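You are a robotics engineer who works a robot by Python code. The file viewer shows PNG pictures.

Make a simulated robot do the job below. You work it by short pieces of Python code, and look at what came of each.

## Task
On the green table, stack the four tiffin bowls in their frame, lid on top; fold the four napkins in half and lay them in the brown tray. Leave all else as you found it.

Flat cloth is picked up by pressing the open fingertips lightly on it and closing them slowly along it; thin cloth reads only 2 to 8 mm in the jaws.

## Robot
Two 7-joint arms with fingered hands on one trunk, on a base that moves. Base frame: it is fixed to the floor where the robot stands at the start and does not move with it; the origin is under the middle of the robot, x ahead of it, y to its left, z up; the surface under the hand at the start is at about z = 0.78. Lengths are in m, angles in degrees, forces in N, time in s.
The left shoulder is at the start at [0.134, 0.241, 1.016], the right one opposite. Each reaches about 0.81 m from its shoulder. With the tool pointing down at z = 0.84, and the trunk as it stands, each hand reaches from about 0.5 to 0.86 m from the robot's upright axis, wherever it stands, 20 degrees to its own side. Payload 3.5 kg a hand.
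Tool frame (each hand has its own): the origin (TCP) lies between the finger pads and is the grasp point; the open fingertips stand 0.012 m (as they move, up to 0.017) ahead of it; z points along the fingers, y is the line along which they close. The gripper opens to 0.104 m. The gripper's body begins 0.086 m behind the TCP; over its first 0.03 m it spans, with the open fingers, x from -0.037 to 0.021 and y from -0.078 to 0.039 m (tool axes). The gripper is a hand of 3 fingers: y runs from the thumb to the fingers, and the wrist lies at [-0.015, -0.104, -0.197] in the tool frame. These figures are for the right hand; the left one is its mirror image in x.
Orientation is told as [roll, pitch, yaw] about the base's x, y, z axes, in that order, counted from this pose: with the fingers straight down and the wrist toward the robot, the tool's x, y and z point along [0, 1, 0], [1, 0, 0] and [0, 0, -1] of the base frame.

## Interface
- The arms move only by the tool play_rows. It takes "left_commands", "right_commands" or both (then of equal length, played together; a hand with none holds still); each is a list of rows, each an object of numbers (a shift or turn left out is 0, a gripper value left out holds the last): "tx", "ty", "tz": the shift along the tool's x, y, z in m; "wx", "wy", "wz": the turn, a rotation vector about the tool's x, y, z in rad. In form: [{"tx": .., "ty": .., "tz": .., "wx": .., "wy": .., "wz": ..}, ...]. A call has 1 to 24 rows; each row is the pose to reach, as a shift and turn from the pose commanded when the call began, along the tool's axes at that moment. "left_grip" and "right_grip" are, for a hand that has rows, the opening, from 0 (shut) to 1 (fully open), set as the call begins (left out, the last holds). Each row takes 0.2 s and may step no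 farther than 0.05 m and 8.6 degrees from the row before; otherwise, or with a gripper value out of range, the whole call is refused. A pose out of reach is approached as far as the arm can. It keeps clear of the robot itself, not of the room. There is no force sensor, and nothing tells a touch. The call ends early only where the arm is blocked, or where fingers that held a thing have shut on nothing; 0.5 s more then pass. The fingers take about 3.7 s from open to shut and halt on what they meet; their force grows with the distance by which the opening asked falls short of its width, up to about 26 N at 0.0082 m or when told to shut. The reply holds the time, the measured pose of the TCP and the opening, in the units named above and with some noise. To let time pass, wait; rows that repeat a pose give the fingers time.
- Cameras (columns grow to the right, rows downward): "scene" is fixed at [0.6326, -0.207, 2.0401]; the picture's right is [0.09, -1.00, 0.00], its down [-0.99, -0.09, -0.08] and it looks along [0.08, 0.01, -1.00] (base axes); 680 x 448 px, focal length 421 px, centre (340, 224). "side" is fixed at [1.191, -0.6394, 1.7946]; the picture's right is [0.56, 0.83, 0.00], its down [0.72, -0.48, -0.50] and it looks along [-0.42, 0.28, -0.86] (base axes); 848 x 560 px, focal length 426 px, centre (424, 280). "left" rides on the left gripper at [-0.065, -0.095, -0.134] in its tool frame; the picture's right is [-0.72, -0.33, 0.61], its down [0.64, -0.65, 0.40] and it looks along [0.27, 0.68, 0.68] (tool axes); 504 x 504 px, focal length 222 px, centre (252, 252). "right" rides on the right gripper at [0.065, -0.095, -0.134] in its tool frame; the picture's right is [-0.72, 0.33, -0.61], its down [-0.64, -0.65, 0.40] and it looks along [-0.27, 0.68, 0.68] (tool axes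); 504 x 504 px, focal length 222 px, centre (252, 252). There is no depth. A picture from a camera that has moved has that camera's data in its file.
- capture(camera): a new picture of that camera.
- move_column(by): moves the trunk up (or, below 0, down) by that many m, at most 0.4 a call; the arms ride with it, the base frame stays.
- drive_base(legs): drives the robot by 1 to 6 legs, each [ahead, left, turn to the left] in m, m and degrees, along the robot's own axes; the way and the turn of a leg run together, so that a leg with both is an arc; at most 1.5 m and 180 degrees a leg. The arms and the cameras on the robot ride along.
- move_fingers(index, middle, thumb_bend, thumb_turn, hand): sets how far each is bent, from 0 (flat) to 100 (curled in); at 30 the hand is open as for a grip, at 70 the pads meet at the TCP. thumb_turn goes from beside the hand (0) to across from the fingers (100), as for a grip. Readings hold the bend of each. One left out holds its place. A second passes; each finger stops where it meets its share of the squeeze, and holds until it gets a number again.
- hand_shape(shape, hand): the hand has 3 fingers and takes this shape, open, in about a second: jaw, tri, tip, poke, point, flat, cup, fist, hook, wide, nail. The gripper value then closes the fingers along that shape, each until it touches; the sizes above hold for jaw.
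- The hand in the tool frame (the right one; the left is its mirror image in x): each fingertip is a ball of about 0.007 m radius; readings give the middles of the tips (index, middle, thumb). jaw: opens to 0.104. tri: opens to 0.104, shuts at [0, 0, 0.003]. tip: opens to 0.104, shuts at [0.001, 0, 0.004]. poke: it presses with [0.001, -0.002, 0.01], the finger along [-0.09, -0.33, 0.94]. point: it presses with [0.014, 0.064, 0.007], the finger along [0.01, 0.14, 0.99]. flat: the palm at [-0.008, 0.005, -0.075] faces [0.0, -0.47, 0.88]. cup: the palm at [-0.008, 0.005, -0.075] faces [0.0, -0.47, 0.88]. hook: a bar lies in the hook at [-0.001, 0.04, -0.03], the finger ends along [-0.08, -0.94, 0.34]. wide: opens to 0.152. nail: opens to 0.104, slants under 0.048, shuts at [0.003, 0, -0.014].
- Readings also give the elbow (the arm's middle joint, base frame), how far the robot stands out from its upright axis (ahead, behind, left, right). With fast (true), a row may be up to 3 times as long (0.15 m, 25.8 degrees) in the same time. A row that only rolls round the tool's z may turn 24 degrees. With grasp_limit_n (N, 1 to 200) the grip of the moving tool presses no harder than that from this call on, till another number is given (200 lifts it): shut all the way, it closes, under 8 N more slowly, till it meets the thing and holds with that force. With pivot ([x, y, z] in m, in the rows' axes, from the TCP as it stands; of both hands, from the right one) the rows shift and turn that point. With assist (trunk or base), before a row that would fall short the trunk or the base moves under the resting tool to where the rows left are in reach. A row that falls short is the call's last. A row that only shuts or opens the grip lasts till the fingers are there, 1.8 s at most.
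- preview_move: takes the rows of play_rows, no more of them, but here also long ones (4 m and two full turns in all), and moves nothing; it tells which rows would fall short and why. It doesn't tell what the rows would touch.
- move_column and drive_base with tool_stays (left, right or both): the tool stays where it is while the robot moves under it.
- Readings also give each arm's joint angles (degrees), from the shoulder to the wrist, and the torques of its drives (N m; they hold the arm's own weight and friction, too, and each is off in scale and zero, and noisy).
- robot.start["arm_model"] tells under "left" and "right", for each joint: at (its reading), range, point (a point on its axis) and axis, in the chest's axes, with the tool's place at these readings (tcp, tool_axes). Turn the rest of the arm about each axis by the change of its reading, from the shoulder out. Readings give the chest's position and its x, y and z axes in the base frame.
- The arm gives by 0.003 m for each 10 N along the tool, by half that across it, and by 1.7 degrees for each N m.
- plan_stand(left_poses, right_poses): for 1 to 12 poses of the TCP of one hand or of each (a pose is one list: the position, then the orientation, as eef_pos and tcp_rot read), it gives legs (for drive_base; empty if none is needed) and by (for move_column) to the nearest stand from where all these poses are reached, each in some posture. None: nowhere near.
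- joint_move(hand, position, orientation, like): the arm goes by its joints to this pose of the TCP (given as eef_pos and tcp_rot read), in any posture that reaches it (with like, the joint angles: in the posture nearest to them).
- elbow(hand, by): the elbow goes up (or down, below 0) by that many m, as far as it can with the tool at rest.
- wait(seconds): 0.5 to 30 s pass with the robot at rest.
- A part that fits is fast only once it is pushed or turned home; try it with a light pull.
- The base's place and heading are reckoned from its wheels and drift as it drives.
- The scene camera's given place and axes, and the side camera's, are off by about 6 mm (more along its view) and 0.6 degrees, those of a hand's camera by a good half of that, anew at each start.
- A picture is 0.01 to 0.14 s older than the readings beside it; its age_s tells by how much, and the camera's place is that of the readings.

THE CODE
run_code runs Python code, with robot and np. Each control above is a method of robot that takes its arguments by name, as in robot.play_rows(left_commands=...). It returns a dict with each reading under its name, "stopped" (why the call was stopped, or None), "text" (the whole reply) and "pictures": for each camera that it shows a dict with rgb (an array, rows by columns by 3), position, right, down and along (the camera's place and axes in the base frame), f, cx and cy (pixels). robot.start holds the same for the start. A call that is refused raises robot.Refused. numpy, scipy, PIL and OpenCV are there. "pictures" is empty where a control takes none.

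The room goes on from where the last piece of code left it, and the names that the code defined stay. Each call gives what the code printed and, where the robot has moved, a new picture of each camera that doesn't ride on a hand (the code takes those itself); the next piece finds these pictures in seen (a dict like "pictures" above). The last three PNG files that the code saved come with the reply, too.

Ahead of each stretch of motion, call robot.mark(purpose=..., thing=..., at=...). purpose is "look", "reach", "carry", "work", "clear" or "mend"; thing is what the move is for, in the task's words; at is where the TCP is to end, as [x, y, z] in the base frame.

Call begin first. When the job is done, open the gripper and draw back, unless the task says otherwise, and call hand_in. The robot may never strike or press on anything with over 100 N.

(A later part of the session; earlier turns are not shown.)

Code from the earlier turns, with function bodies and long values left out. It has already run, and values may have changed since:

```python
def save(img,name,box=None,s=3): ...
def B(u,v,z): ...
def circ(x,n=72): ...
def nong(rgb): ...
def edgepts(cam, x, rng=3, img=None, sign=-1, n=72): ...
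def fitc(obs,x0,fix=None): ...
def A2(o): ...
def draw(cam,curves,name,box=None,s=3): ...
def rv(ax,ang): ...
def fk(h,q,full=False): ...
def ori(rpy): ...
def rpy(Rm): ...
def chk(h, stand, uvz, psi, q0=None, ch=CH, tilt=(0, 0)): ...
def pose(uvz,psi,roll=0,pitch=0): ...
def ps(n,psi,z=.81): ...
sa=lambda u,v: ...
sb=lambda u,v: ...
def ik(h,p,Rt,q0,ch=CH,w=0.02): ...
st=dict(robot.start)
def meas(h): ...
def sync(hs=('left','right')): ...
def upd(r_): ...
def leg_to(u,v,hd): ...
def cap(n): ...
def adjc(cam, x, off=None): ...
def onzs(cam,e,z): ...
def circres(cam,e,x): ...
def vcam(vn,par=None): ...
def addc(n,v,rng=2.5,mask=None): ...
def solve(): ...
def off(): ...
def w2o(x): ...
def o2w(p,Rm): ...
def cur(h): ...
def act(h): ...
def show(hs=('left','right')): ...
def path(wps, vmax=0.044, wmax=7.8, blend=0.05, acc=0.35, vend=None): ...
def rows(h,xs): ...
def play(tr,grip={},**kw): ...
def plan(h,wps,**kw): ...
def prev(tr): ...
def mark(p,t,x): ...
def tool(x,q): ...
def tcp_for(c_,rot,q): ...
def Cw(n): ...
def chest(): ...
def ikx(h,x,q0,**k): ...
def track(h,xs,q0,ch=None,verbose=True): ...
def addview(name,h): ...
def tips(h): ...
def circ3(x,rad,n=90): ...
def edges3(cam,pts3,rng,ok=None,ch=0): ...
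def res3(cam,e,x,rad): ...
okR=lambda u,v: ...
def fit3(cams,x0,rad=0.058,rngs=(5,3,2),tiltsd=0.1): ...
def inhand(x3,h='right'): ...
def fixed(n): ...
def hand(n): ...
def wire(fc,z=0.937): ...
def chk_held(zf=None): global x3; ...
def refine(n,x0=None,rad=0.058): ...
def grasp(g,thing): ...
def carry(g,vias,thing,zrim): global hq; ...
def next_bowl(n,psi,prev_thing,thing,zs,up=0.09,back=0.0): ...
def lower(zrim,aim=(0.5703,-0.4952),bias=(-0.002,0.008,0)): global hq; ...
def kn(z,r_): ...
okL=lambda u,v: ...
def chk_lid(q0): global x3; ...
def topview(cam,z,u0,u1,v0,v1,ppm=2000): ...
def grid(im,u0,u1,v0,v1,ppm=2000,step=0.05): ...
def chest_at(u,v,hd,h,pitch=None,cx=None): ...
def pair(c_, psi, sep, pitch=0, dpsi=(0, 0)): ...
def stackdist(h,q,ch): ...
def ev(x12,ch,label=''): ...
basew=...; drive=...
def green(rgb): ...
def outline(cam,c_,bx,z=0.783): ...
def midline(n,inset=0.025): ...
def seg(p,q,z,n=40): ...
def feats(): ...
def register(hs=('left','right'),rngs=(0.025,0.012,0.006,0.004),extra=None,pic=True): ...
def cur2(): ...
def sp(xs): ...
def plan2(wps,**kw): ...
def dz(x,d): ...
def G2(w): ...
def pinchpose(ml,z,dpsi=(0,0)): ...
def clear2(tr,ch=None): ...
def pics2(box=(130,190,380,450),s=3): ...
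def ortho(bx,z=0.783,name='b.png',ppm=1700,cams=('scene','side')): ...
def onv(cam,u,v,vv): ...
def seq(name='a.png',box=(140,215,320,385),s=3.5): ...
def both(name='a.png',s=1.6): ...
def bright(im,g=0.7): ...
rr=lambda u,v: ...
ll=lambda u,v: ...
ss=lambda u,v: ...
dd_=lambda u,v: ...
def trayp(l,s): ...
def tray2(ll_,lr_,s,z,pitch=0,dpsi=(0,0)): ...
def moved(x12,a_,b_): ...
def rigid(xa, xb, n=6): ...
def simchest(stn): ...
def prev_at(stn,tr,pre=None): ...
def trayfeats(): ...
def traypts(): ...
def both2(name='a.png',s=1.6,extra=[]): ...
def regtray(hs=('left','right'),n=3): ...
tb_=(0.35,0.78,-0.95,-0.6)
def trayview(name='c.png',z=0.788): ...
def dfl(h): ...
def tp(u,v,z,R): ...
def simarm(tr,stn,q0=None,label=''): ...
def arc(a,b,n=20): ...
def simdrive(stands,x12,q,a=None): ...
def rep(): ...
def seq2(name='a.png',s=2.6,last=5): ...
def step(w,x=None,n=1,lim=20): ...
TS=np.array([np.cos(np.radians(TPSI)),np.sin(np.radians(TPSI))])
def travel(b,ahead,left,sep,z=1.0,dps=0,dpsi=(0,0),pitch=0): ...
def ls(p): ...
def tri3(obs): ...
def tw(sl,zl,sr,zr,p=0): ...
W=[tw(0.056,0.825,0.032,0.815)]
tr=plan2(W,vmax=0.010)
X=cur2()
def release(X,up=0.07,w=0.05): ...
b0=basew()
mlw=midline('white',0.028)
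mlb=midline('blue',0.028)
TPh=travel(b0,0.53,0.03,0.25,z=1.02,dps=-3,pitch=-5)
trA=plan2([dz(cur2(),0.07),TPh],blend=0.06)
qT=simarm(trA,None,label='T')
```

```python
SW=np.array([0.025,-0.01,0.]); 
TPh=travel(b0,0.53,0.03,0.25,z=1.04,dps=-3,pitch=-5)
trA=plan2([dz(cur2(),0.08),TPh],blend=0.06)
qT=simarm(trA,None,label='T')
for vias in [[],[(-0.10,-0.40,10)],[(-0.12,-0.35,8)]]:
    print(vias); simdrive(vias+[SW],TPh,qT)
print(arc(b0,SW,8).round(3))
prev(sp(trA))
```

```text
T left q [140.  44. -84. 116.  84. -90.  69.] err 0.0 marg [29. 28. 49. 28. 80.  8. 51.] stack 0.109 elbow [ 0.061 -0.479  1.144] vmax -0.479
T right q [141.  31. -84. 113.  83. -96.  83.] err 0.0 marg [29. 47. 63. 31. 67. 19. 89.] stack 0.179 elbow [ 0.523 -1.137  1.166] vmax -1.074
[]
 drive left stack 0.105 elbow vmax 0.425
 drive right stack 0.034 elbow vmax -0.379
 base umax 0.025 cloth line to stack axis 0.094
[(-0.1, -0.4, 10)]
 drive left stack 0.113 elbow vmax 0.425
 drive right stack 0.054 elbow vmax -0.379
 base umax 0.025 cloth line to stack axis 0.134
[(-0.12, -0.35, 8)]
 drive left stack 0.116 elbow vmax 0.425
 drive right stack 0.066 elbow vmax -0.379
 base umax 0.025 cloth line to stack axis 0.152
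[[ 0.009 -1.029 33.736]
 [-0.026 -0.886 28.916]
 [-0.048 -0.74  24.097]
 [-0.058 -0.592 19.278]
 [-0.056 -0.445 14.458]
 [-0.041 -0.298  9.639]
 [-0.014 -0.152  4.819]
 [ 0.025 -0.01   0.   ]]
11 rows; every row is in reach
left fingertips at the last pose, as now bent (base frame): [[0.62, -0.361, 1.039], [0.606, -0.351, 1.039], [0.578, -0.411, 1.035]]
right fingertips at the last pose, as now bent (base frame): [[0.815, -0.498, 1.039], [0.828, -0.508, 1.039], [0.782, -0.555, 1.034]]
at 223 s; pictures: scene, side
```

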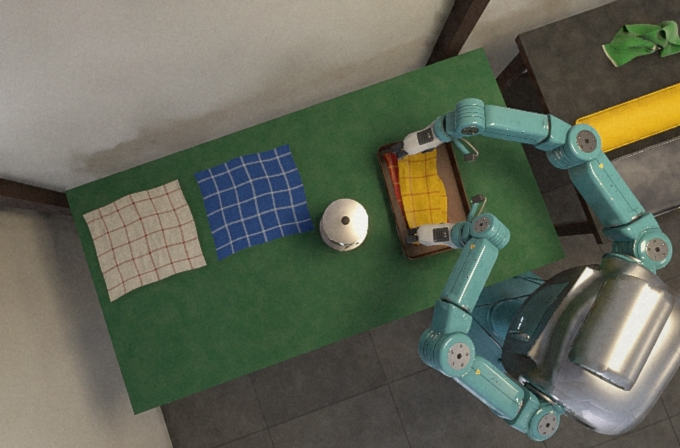

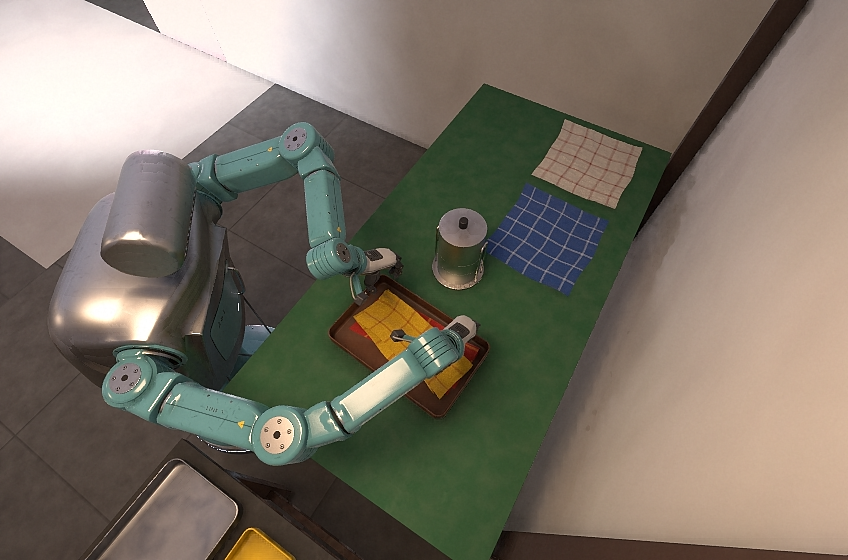

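```python
SW=np.array([0.02,-0.01,0.])
TPh=travel(b0,0.51,0.03,0.25,z=1.05,dps=-3,pitch=-5)
trA=plan2([dz(cur2(),0.08),TPh],blend=0.06)
qT=simarm(trA,None,label='T'); simdrive([SW],TPh,qT)
mark('reach','white napkin',np.r_[mlw[0],0.79])
play(sp(trA),grip={'left':0.056/0.104,'right':0.056/0.152}); print(st['stopped'])
simdrive([SW],cur2(),{h:st[h+'_joint angles'] for h in ('left','right')})
ortho(tb_,z=0.789,name='c.png')
if st['stopped'] is None:
    drive([SW]); print(st['stopped'])
    register(pic=False); register(pic=False)
    show(); print(basew(),st['stands out'])
    both2('a.png')
```

```text
T left q [142.  45. -82. 118.  86. -93.  70.] err 0.0 marg [28. 28. 49. 26. 78.  8. 51.] stack 0.114 elbow [ 0.055 -0.48   1.148] vmax -0.480
T right q [143.  32. -82. 115.  86. -98.  85.] err 0.0 marg [27. 47. 64. 29. 67. 17. 87.] stack 0.180 elbow [ 0.518 -1.141  1.175] vmax -1.074
 drive left stack 0.125 elbow vmax 0.427
 drive right stack 0.053 elbow vmax -0.380
 base umax 0.020 cloth line to stack axis 0.116
None
 drive left stack 0.125 elbow vmax 0.429
 drive right stack 0.051 elbow vmax -0.381
 base umax 0.020 cloth line to stack axis 0.116
legs [[0.311, 0.987, -33.736]] base [ 0.0245 -0.0359  0.3022]
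None
offset [-0.0232  0.0101  0.0141] change [-0.0125  0.0188  0.0035] n 225 med 0.8107161368200642 sd mm [0.5932 0.263  1.1365]
offset [-0.0232  0.0101  0.0141] change [-0.      0.     -0.0001] n 225 med 0.8401134583404296 sd mm [0.621  0.2681 1.1854]
left act [ 0.5345  0.1438  1.0501 -0.1    -5.     -2.494 ] cmd [0.5345 0.1438 1.0501] open 0.0543 q [146.3, 45.0, -87.5, 117.9, 87.8, -89.0, 70.6]
right act [ 0.5236 -0.1061  1.0503  0.     -5.2    -2.494 ] cmd [ 0.5236 -0.1061  1.0503] open 0.0551 q [143.0, 31.8, -82.0, 115.6, 85.6, -98.3, 85.3]
t 230.9 chest [0.1544, 0.04, 1.0239] [0.8638, 0.3916, -0.317]
[ 0.0194 -0.0152  0.5002] [0.58, 0.24, 0.5, 0.44]
at 231 s; pictures: scene, side, c.png, a.png
```

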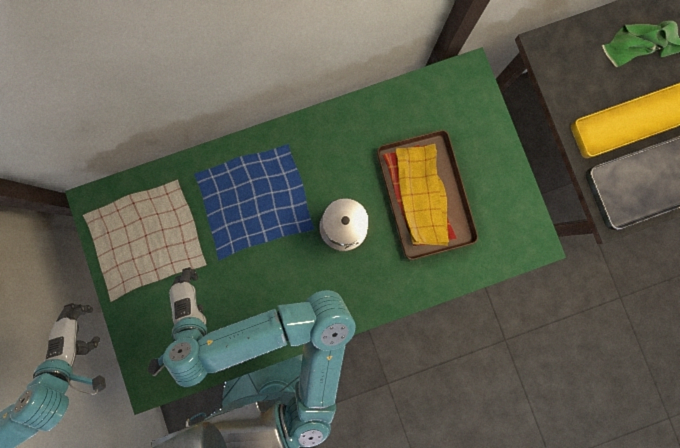

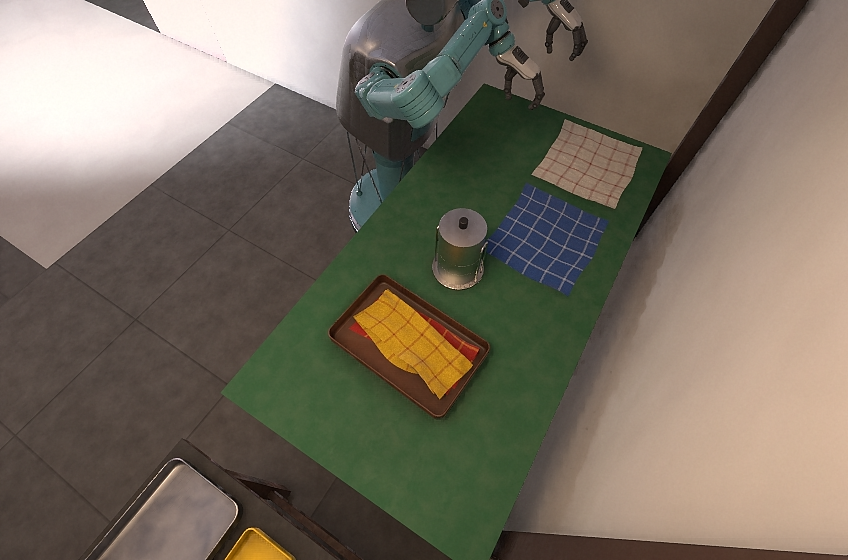

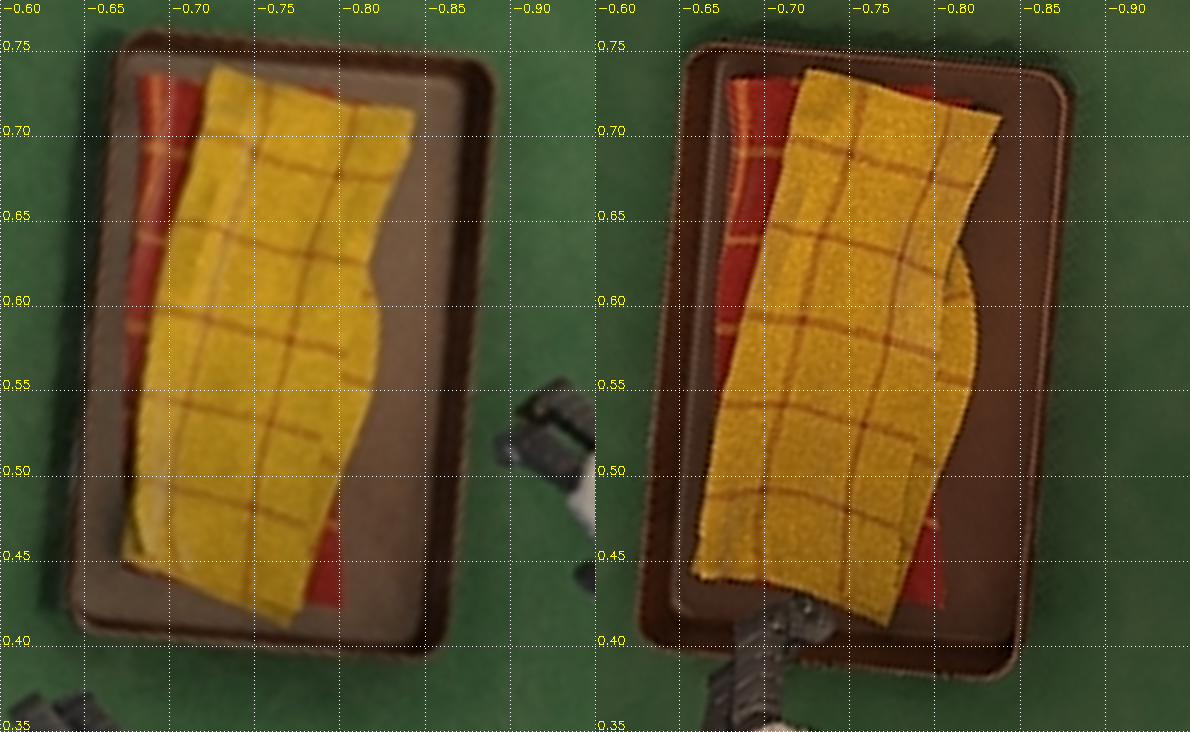

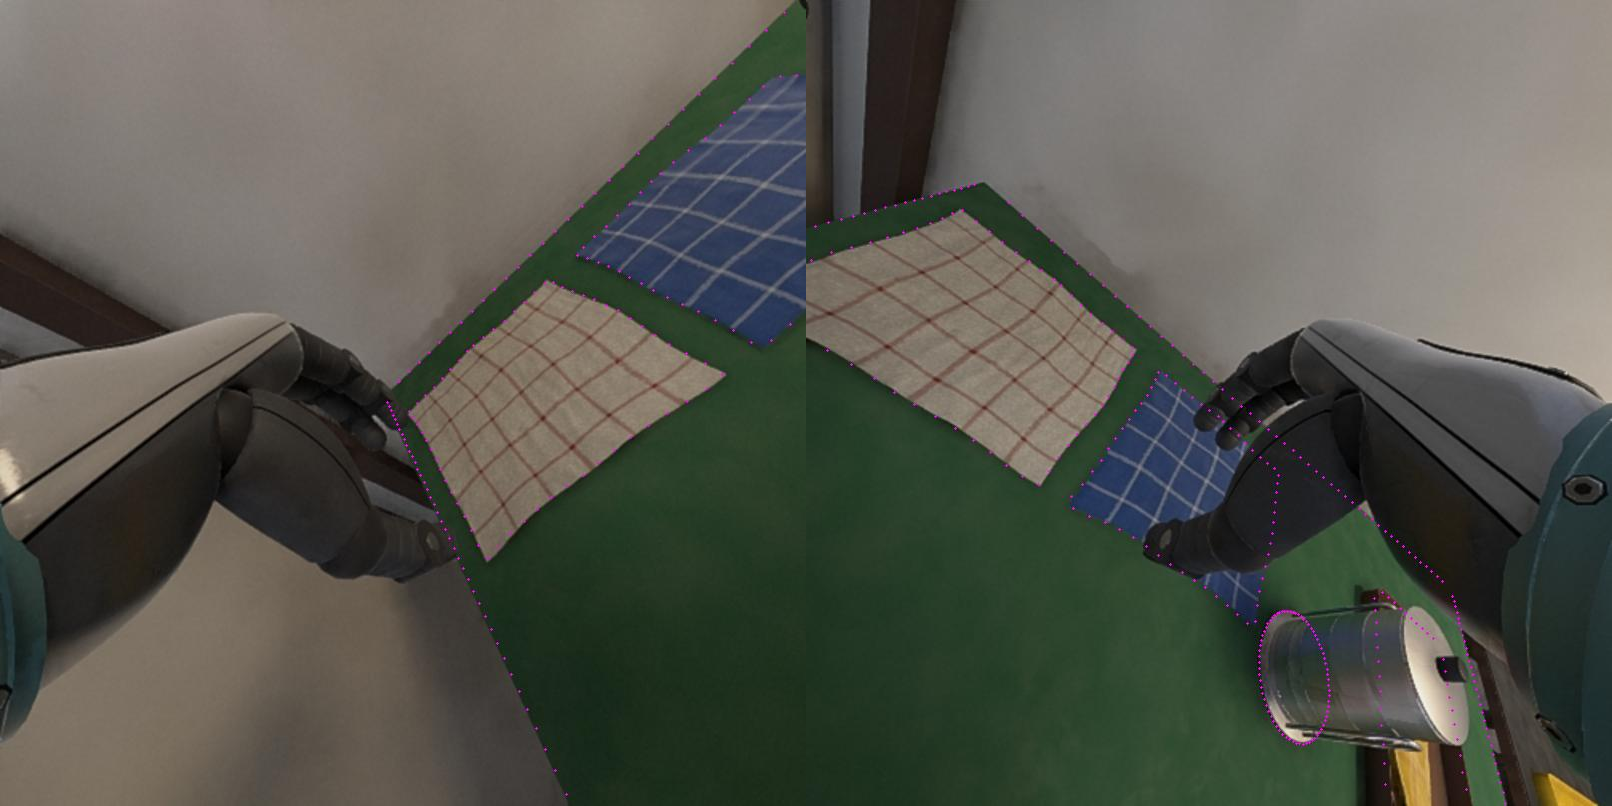

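```python
PW=pinchpose(mlw,0.812); PW[4]=-0.3; PW[10]=-0.8
trA=plan2([dz(PW,0.09)+np.r_[-0.02,0,0,0,0,0,-0.02,0,0,0,0,0],PW],blend=0.06)
simarm(trA,None)
play(sp(trA)); print(st['stopped'])
show(); rep(); print(st['stands out'])
ortho((0.57,0.91,-0.10,0.26),z=0.784,cams=('left','right'),ppm=2000)
ortho((0.57,0.91,-0.10,0.26),z=0.784,cams=('scene','side'),ppm=2000,name='a.png')
```

```text
left q [ 115.   36. -102.   81.   67.  -58.   55.] err 0.0 marg [ 25.  59.  45.  27.  77.  27. 102.] stack 0.512 elbow [0.438 0.364 1.041] vmax 0.406
 right q [112.  11. -99.  68.  62. -65.  65.] err 0.0 marg [28. 34. 48. 29. 79. 17. 87.] stack 0.113 elbow [ 0.475 -0.301  1.034] vmax -0.301
None
left act [ 0.735   0.1989  0.8117  0.1    -0.2     0.906 ] cmd [0.7349 0.199  0.812 ] open 0.0543 q [114.7, 35.7, -101.8, 80.7, 66.4, -58.2, 54.8]
right act [ 0.7386 -0.0506  0.8117 -0.1    -0.8     1.006 ] cmd [ 0.7386 -0.05    0.812 ] open 0.0551 q [112.2, 11.3, -98.6, 68.1, 62.3, -65.0, 65.1]
t 233.7 chest [0.1543, 0.0399, 1.0242] [0.8639, 0.3917, -0.3166]
left dfl [ 0.  -0.1 -0.3] rot [ 0.1 -0.2  0.9] open 0.0543 tips y [ 34.3  35.  -35.5] z [3.9 4.1 3. ] world z [0.8079 0.8077 0.8086]
right dfl [ 0.1 -0.6 -0.3] rot [-0.1 -0.8  1. ] open 0.0551 tips y [ 34.8  35.3 -35.6] z [4.1 4.3 3.4] world z [0.8081 0.8079 0.8078]
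[0.79, 0.24, 0.46, 0.34]
at 234 s; pictures: scene, side, b.png, a.png
```

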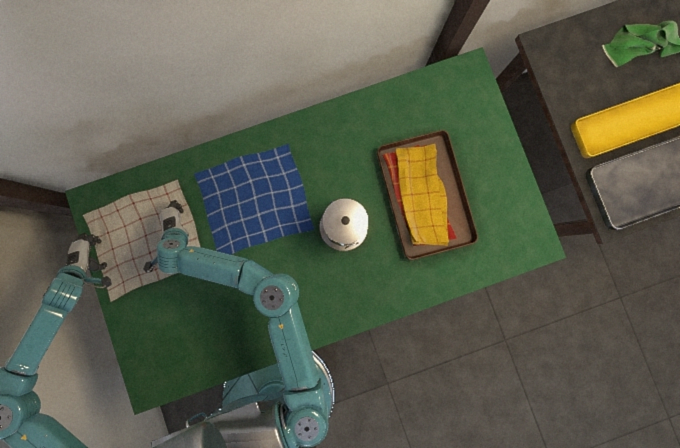

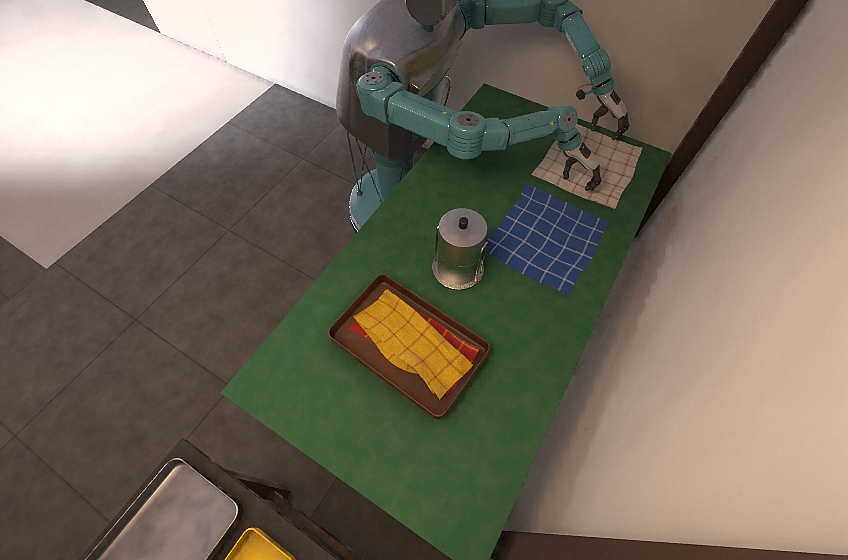

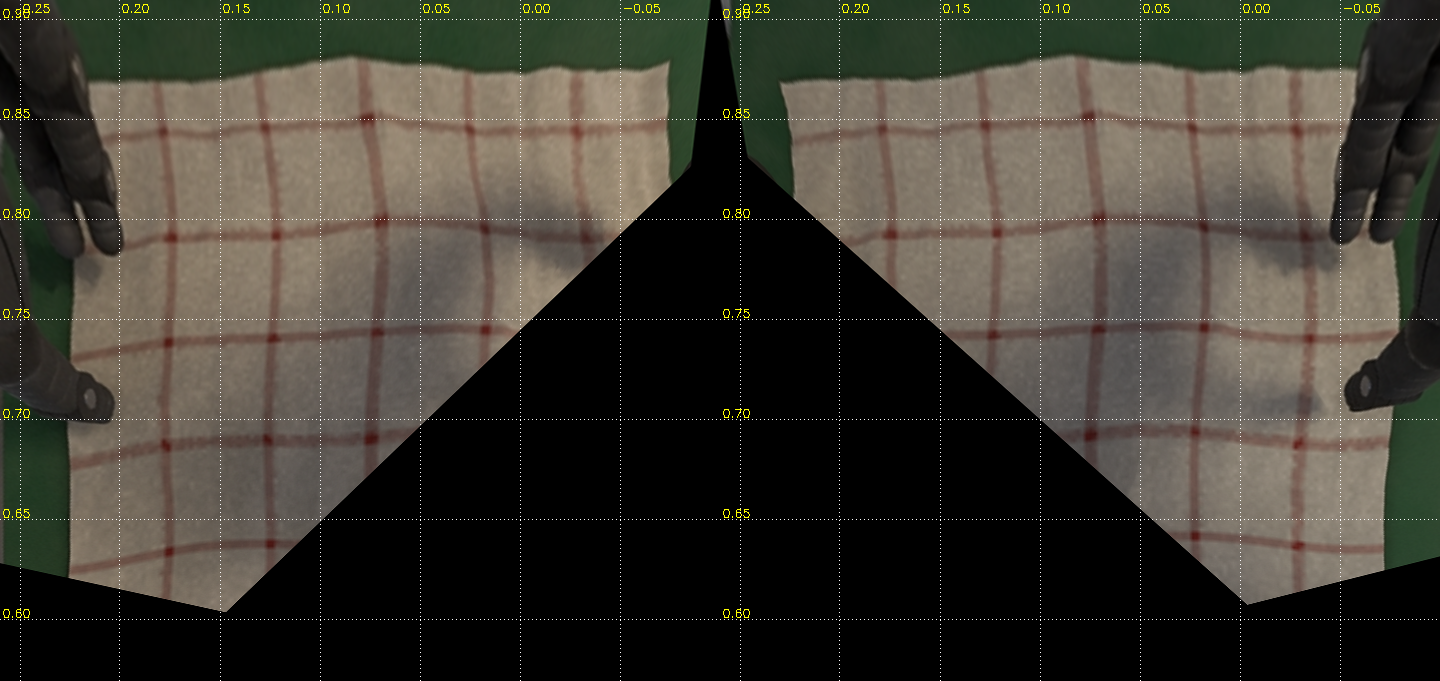

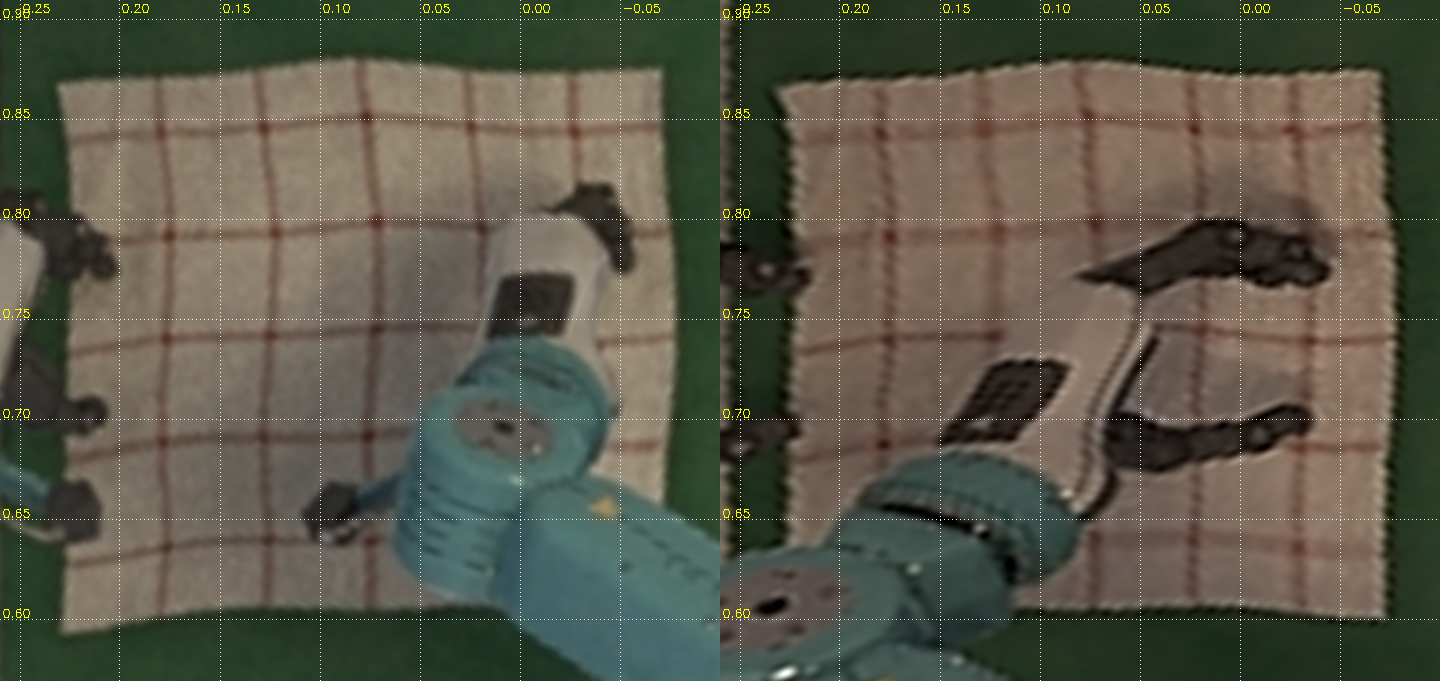

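```python
PW=np.array([0.733,0.198,0.7902,0,-0.3,0.5, 0.738,-0.051,0.7902,0,-0.2,0.5])
play(sp(plan2([dz(PW,0.01),PW],vmax=0.008,blend=0.005)))
SEQ2=[(hand('left'),hand('right'))]; print('t',st['time_s']); rep()
mark('work','white napkin',PW[:3])
play(sp(np.array([dz(PW,-0.0003)])),grip={'left':0,'right':0},grasp_limit_n=7)
SEQ2.append((hand('left'),hand('right'))); print('t',st['time_s'],st['stopped']); rep()
for i in range(3):
    if st['left_opening']<0.008 and st['right_opening']<0.008: break
    upd(robot.wait(seconds=0.6))
    SEQ2.append((hand('left'),hand('right'))); print('t',st['time_s'],st['stopped']); rep()
seq2(s=2.0)
```

```text
t 235.3
left dfl [0.1 0.5 2.3] rot [ 0.1 -0.5  0.4] open 0.0547 tips y [ 34.3  35.  -35.5] z [3.9 4.1 3. ] world z [0.7889 0.7887 0.7892]
right dfl [-0.2 -0.   2. ] rot [ 0.1 -0.3  0.5] open 0.0551 tips y [ 34.8  35.3 -35.6] z [4.1 4.3 3.4] world z [0.7883 0.7881 0.7886]
t 239.2 None
left dfl [-0.3 -0.7  3.4] rot [-0.  -0.4  0.4] open 0.0046 tips y [ 0.7 20.7 -8.9] z [3.1 3.2 3.4] world z [0.7902 0.7902 0.7898]
right dfl [-0.3 -0.1  1.7] rot [ 0.1 -0.4  0.5] open 0.0027 tips y [ -3.8   3.3 -13.4] z [1.8 2.6 1.8] world z [0.7898 0.789  0.7897]
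at 239 s; pictures: scene, side, a.png
```

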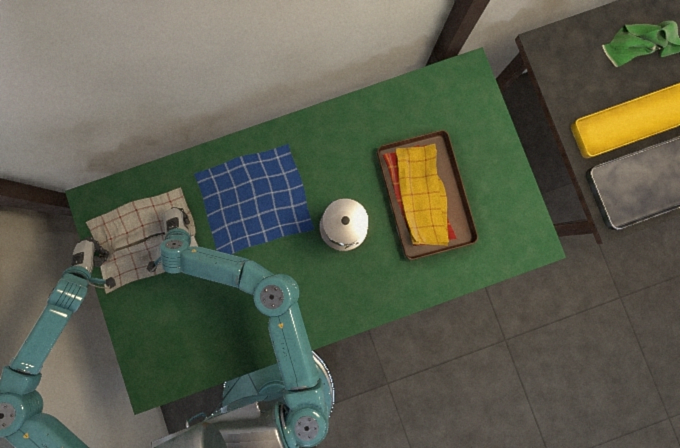

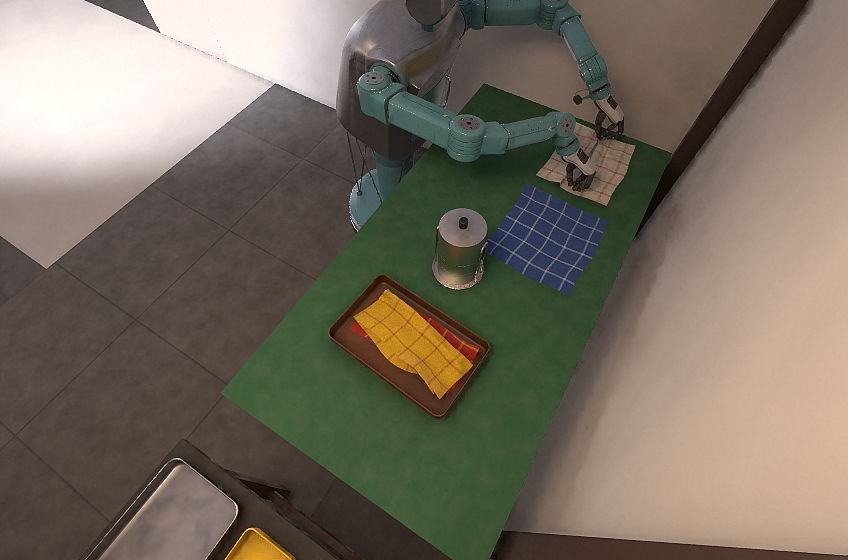

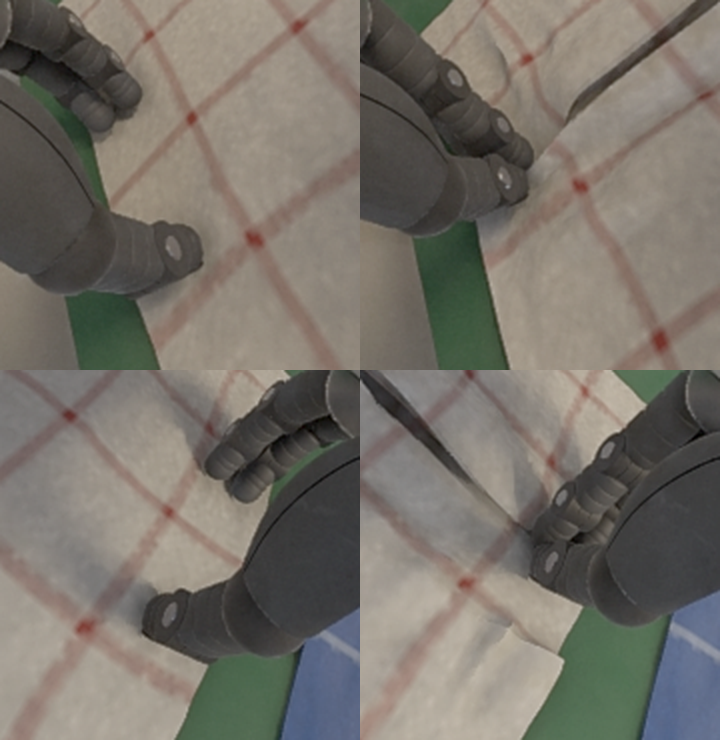

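```python
ortho((0.57,0.91,-0.10,0.26),z=0.784,cams=('left','right'),ppm=2000)
from PIL import Image
a_=Image.fromarray(bright(hand('left')['rgb'],0.7).astype(np.uint8)).crop((220,230,340,350)).resize((720,720),Image.LANCZOS)
b_=Image.fromarray(bright(hand('right')['rgb'],0.7).astype(np.uint8)).crop((164,230,284,350)).resize((720,720),Image.LANCZOS)
Image.fromarray(np.hstack([np.array(a_),np.array(b_)])).save('a.png')
save(fixed('side')['rgb'],'c.png',box=(520,100,660,220),s=7)
```

```text
at 239 s; pictures: b.png, a.png, c.png
```

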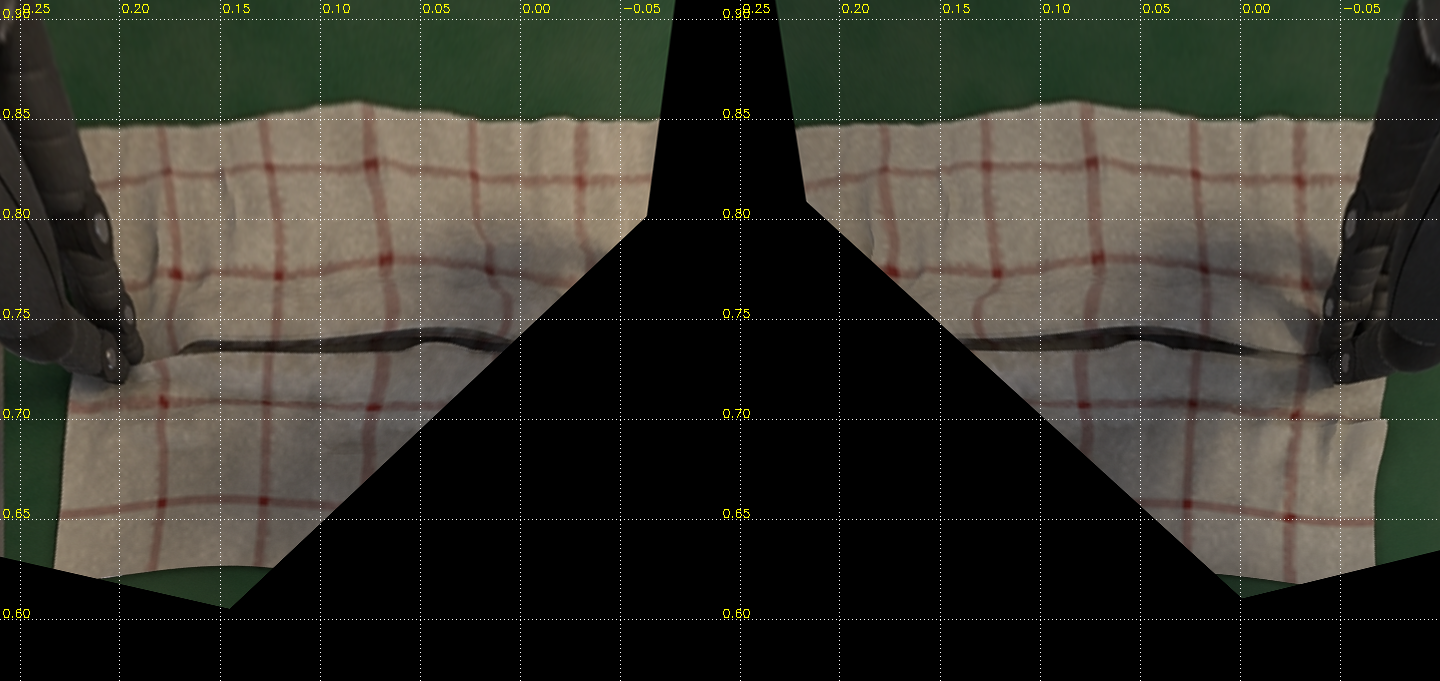

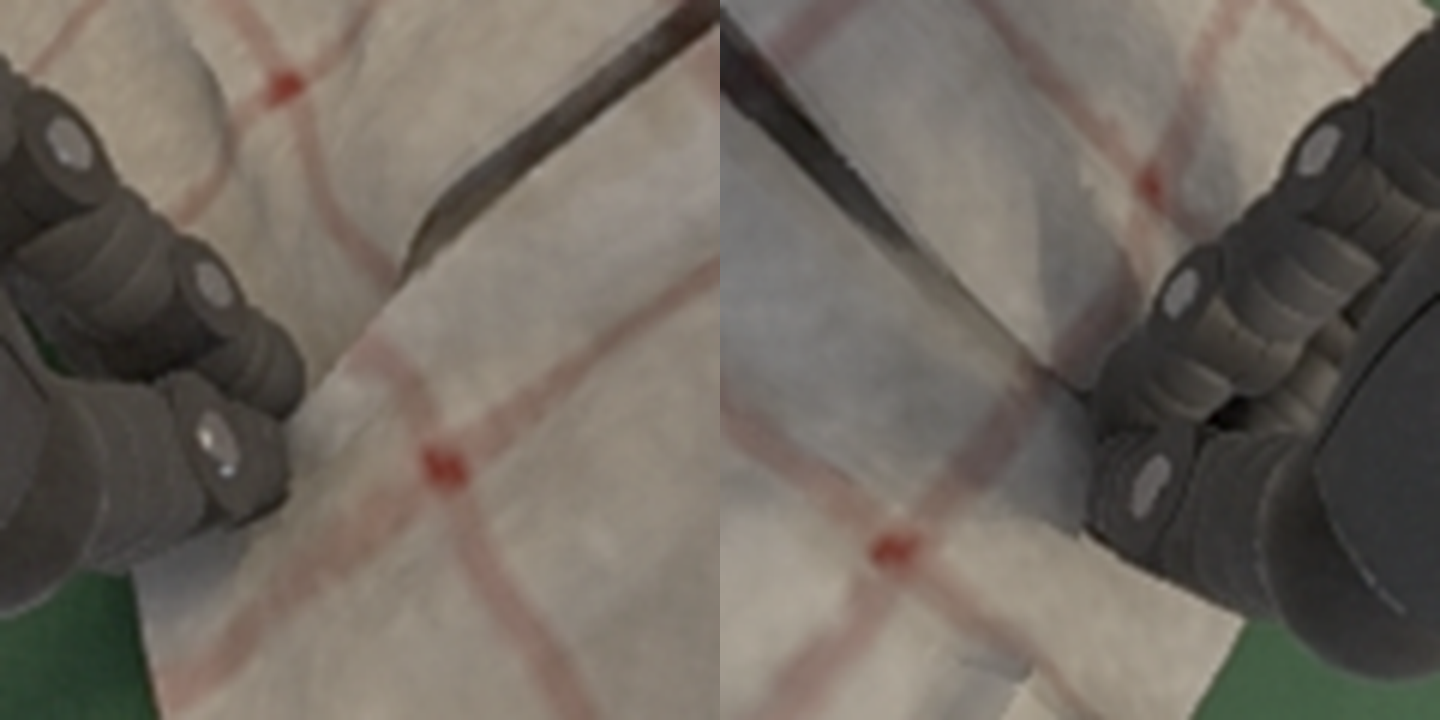

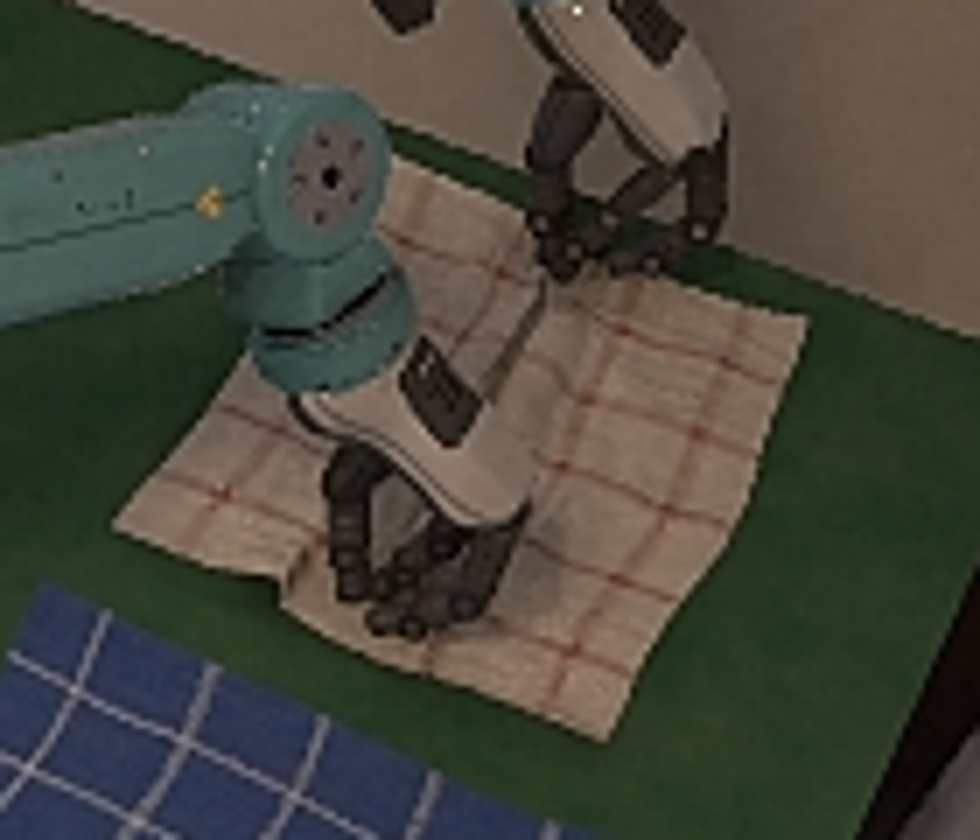

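```python
mark('mend','white napkin',PW[:3])
play(sp(np.array([dz(PW,-0.0008)]*6)),grip={'left':0.058/0.104,'right':0.058/0.152},grasp_limit_n=20)
SEQ2.append((hand('left'),hand('right'))); print('t',st['time_s'],st['stopped']); rep()
seq2(s=2.6,last=3)
ortho((0.57,0.91,-0.10,0.26),z=0.784,cams=('left','right'),ppm=2000)
```

```text
t 241.9 None
left dfl [-1.6 -0.4  3. ] rot [ 0.1 -0.1  0.3] open 0.0509 tips y [ 28.4  32.4 -32.8] z [2.9 3.  2.7] world z [0.7895 0.7895 0.7896]
right dfl [ 0.1 -0.3  2.4] rot [ 0.1 -0.5  0.5] open 0.0407 tips y [ 27.1  32.3 -19.5] z [3.3 3.2 2. ] world z [0.7887 0.7889 0.7896]
at 242 s; pictures: scene, side, a.png, b.png
```

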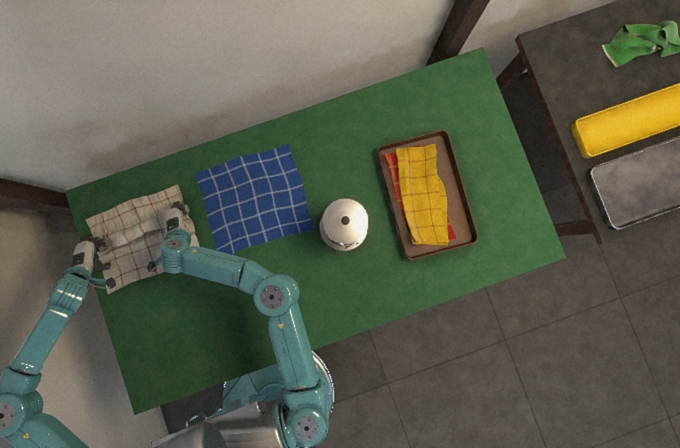

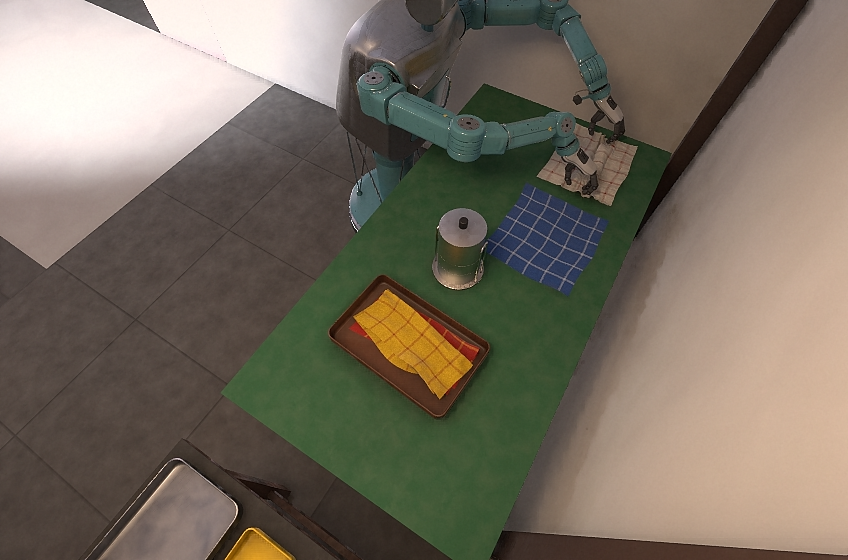

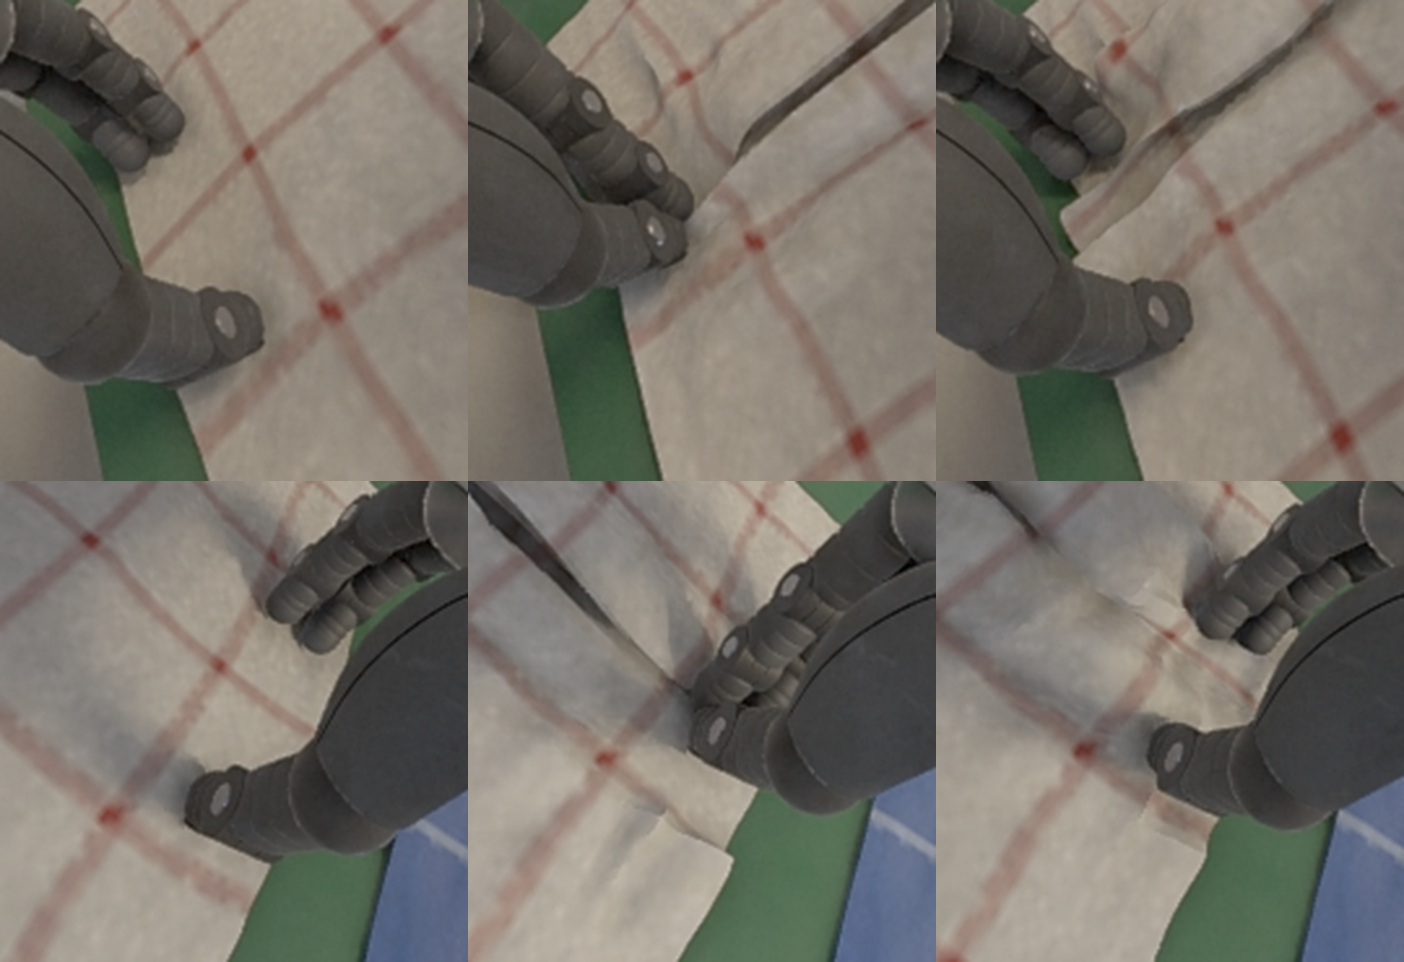

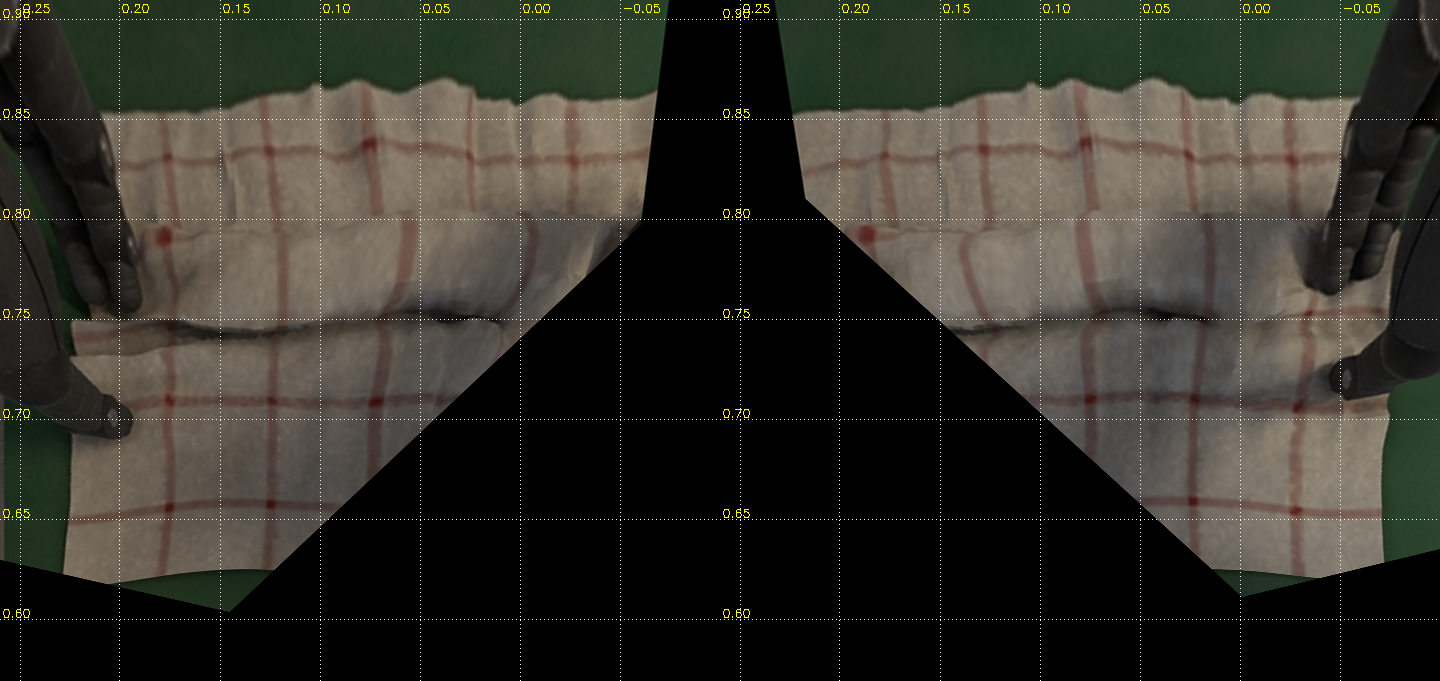

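```python
upd(robot.wait(seconds=0.5))
SEQ2.append((hand('left'),hand('right'))); print('t',st['time_s'],st['stopped']); rep()
both('a.png')
ortho((0.57,0.91,-0.10,0.26),z=0.784,cams=('left','right'),ppm=2000)
save(fixed('side')['rgb'],'c.png',box=(520,100,660,220),s=7)
```

```text
t 242.5 None
left dfl [-0.9 -0.4  2.8] rot [ 0.1 -0.1  0.3] open 0.0452 tips y [ 26.8  28.2 -30.4] z [2.4 2.7 2.6] world z [0.7898 0.7896 0.7895]
right dfl [ 0.3 -0.2  2.4] rot [ 0.1 -0.4  0.4] open 0.0403 tips y [ 27.1  32.3 -19.5] z [3.3 3.2 2. ] world z [0.7887 0.7888 0.7897]
at 243 s; pictures: scene, side, a.png, b.png, c.png
```

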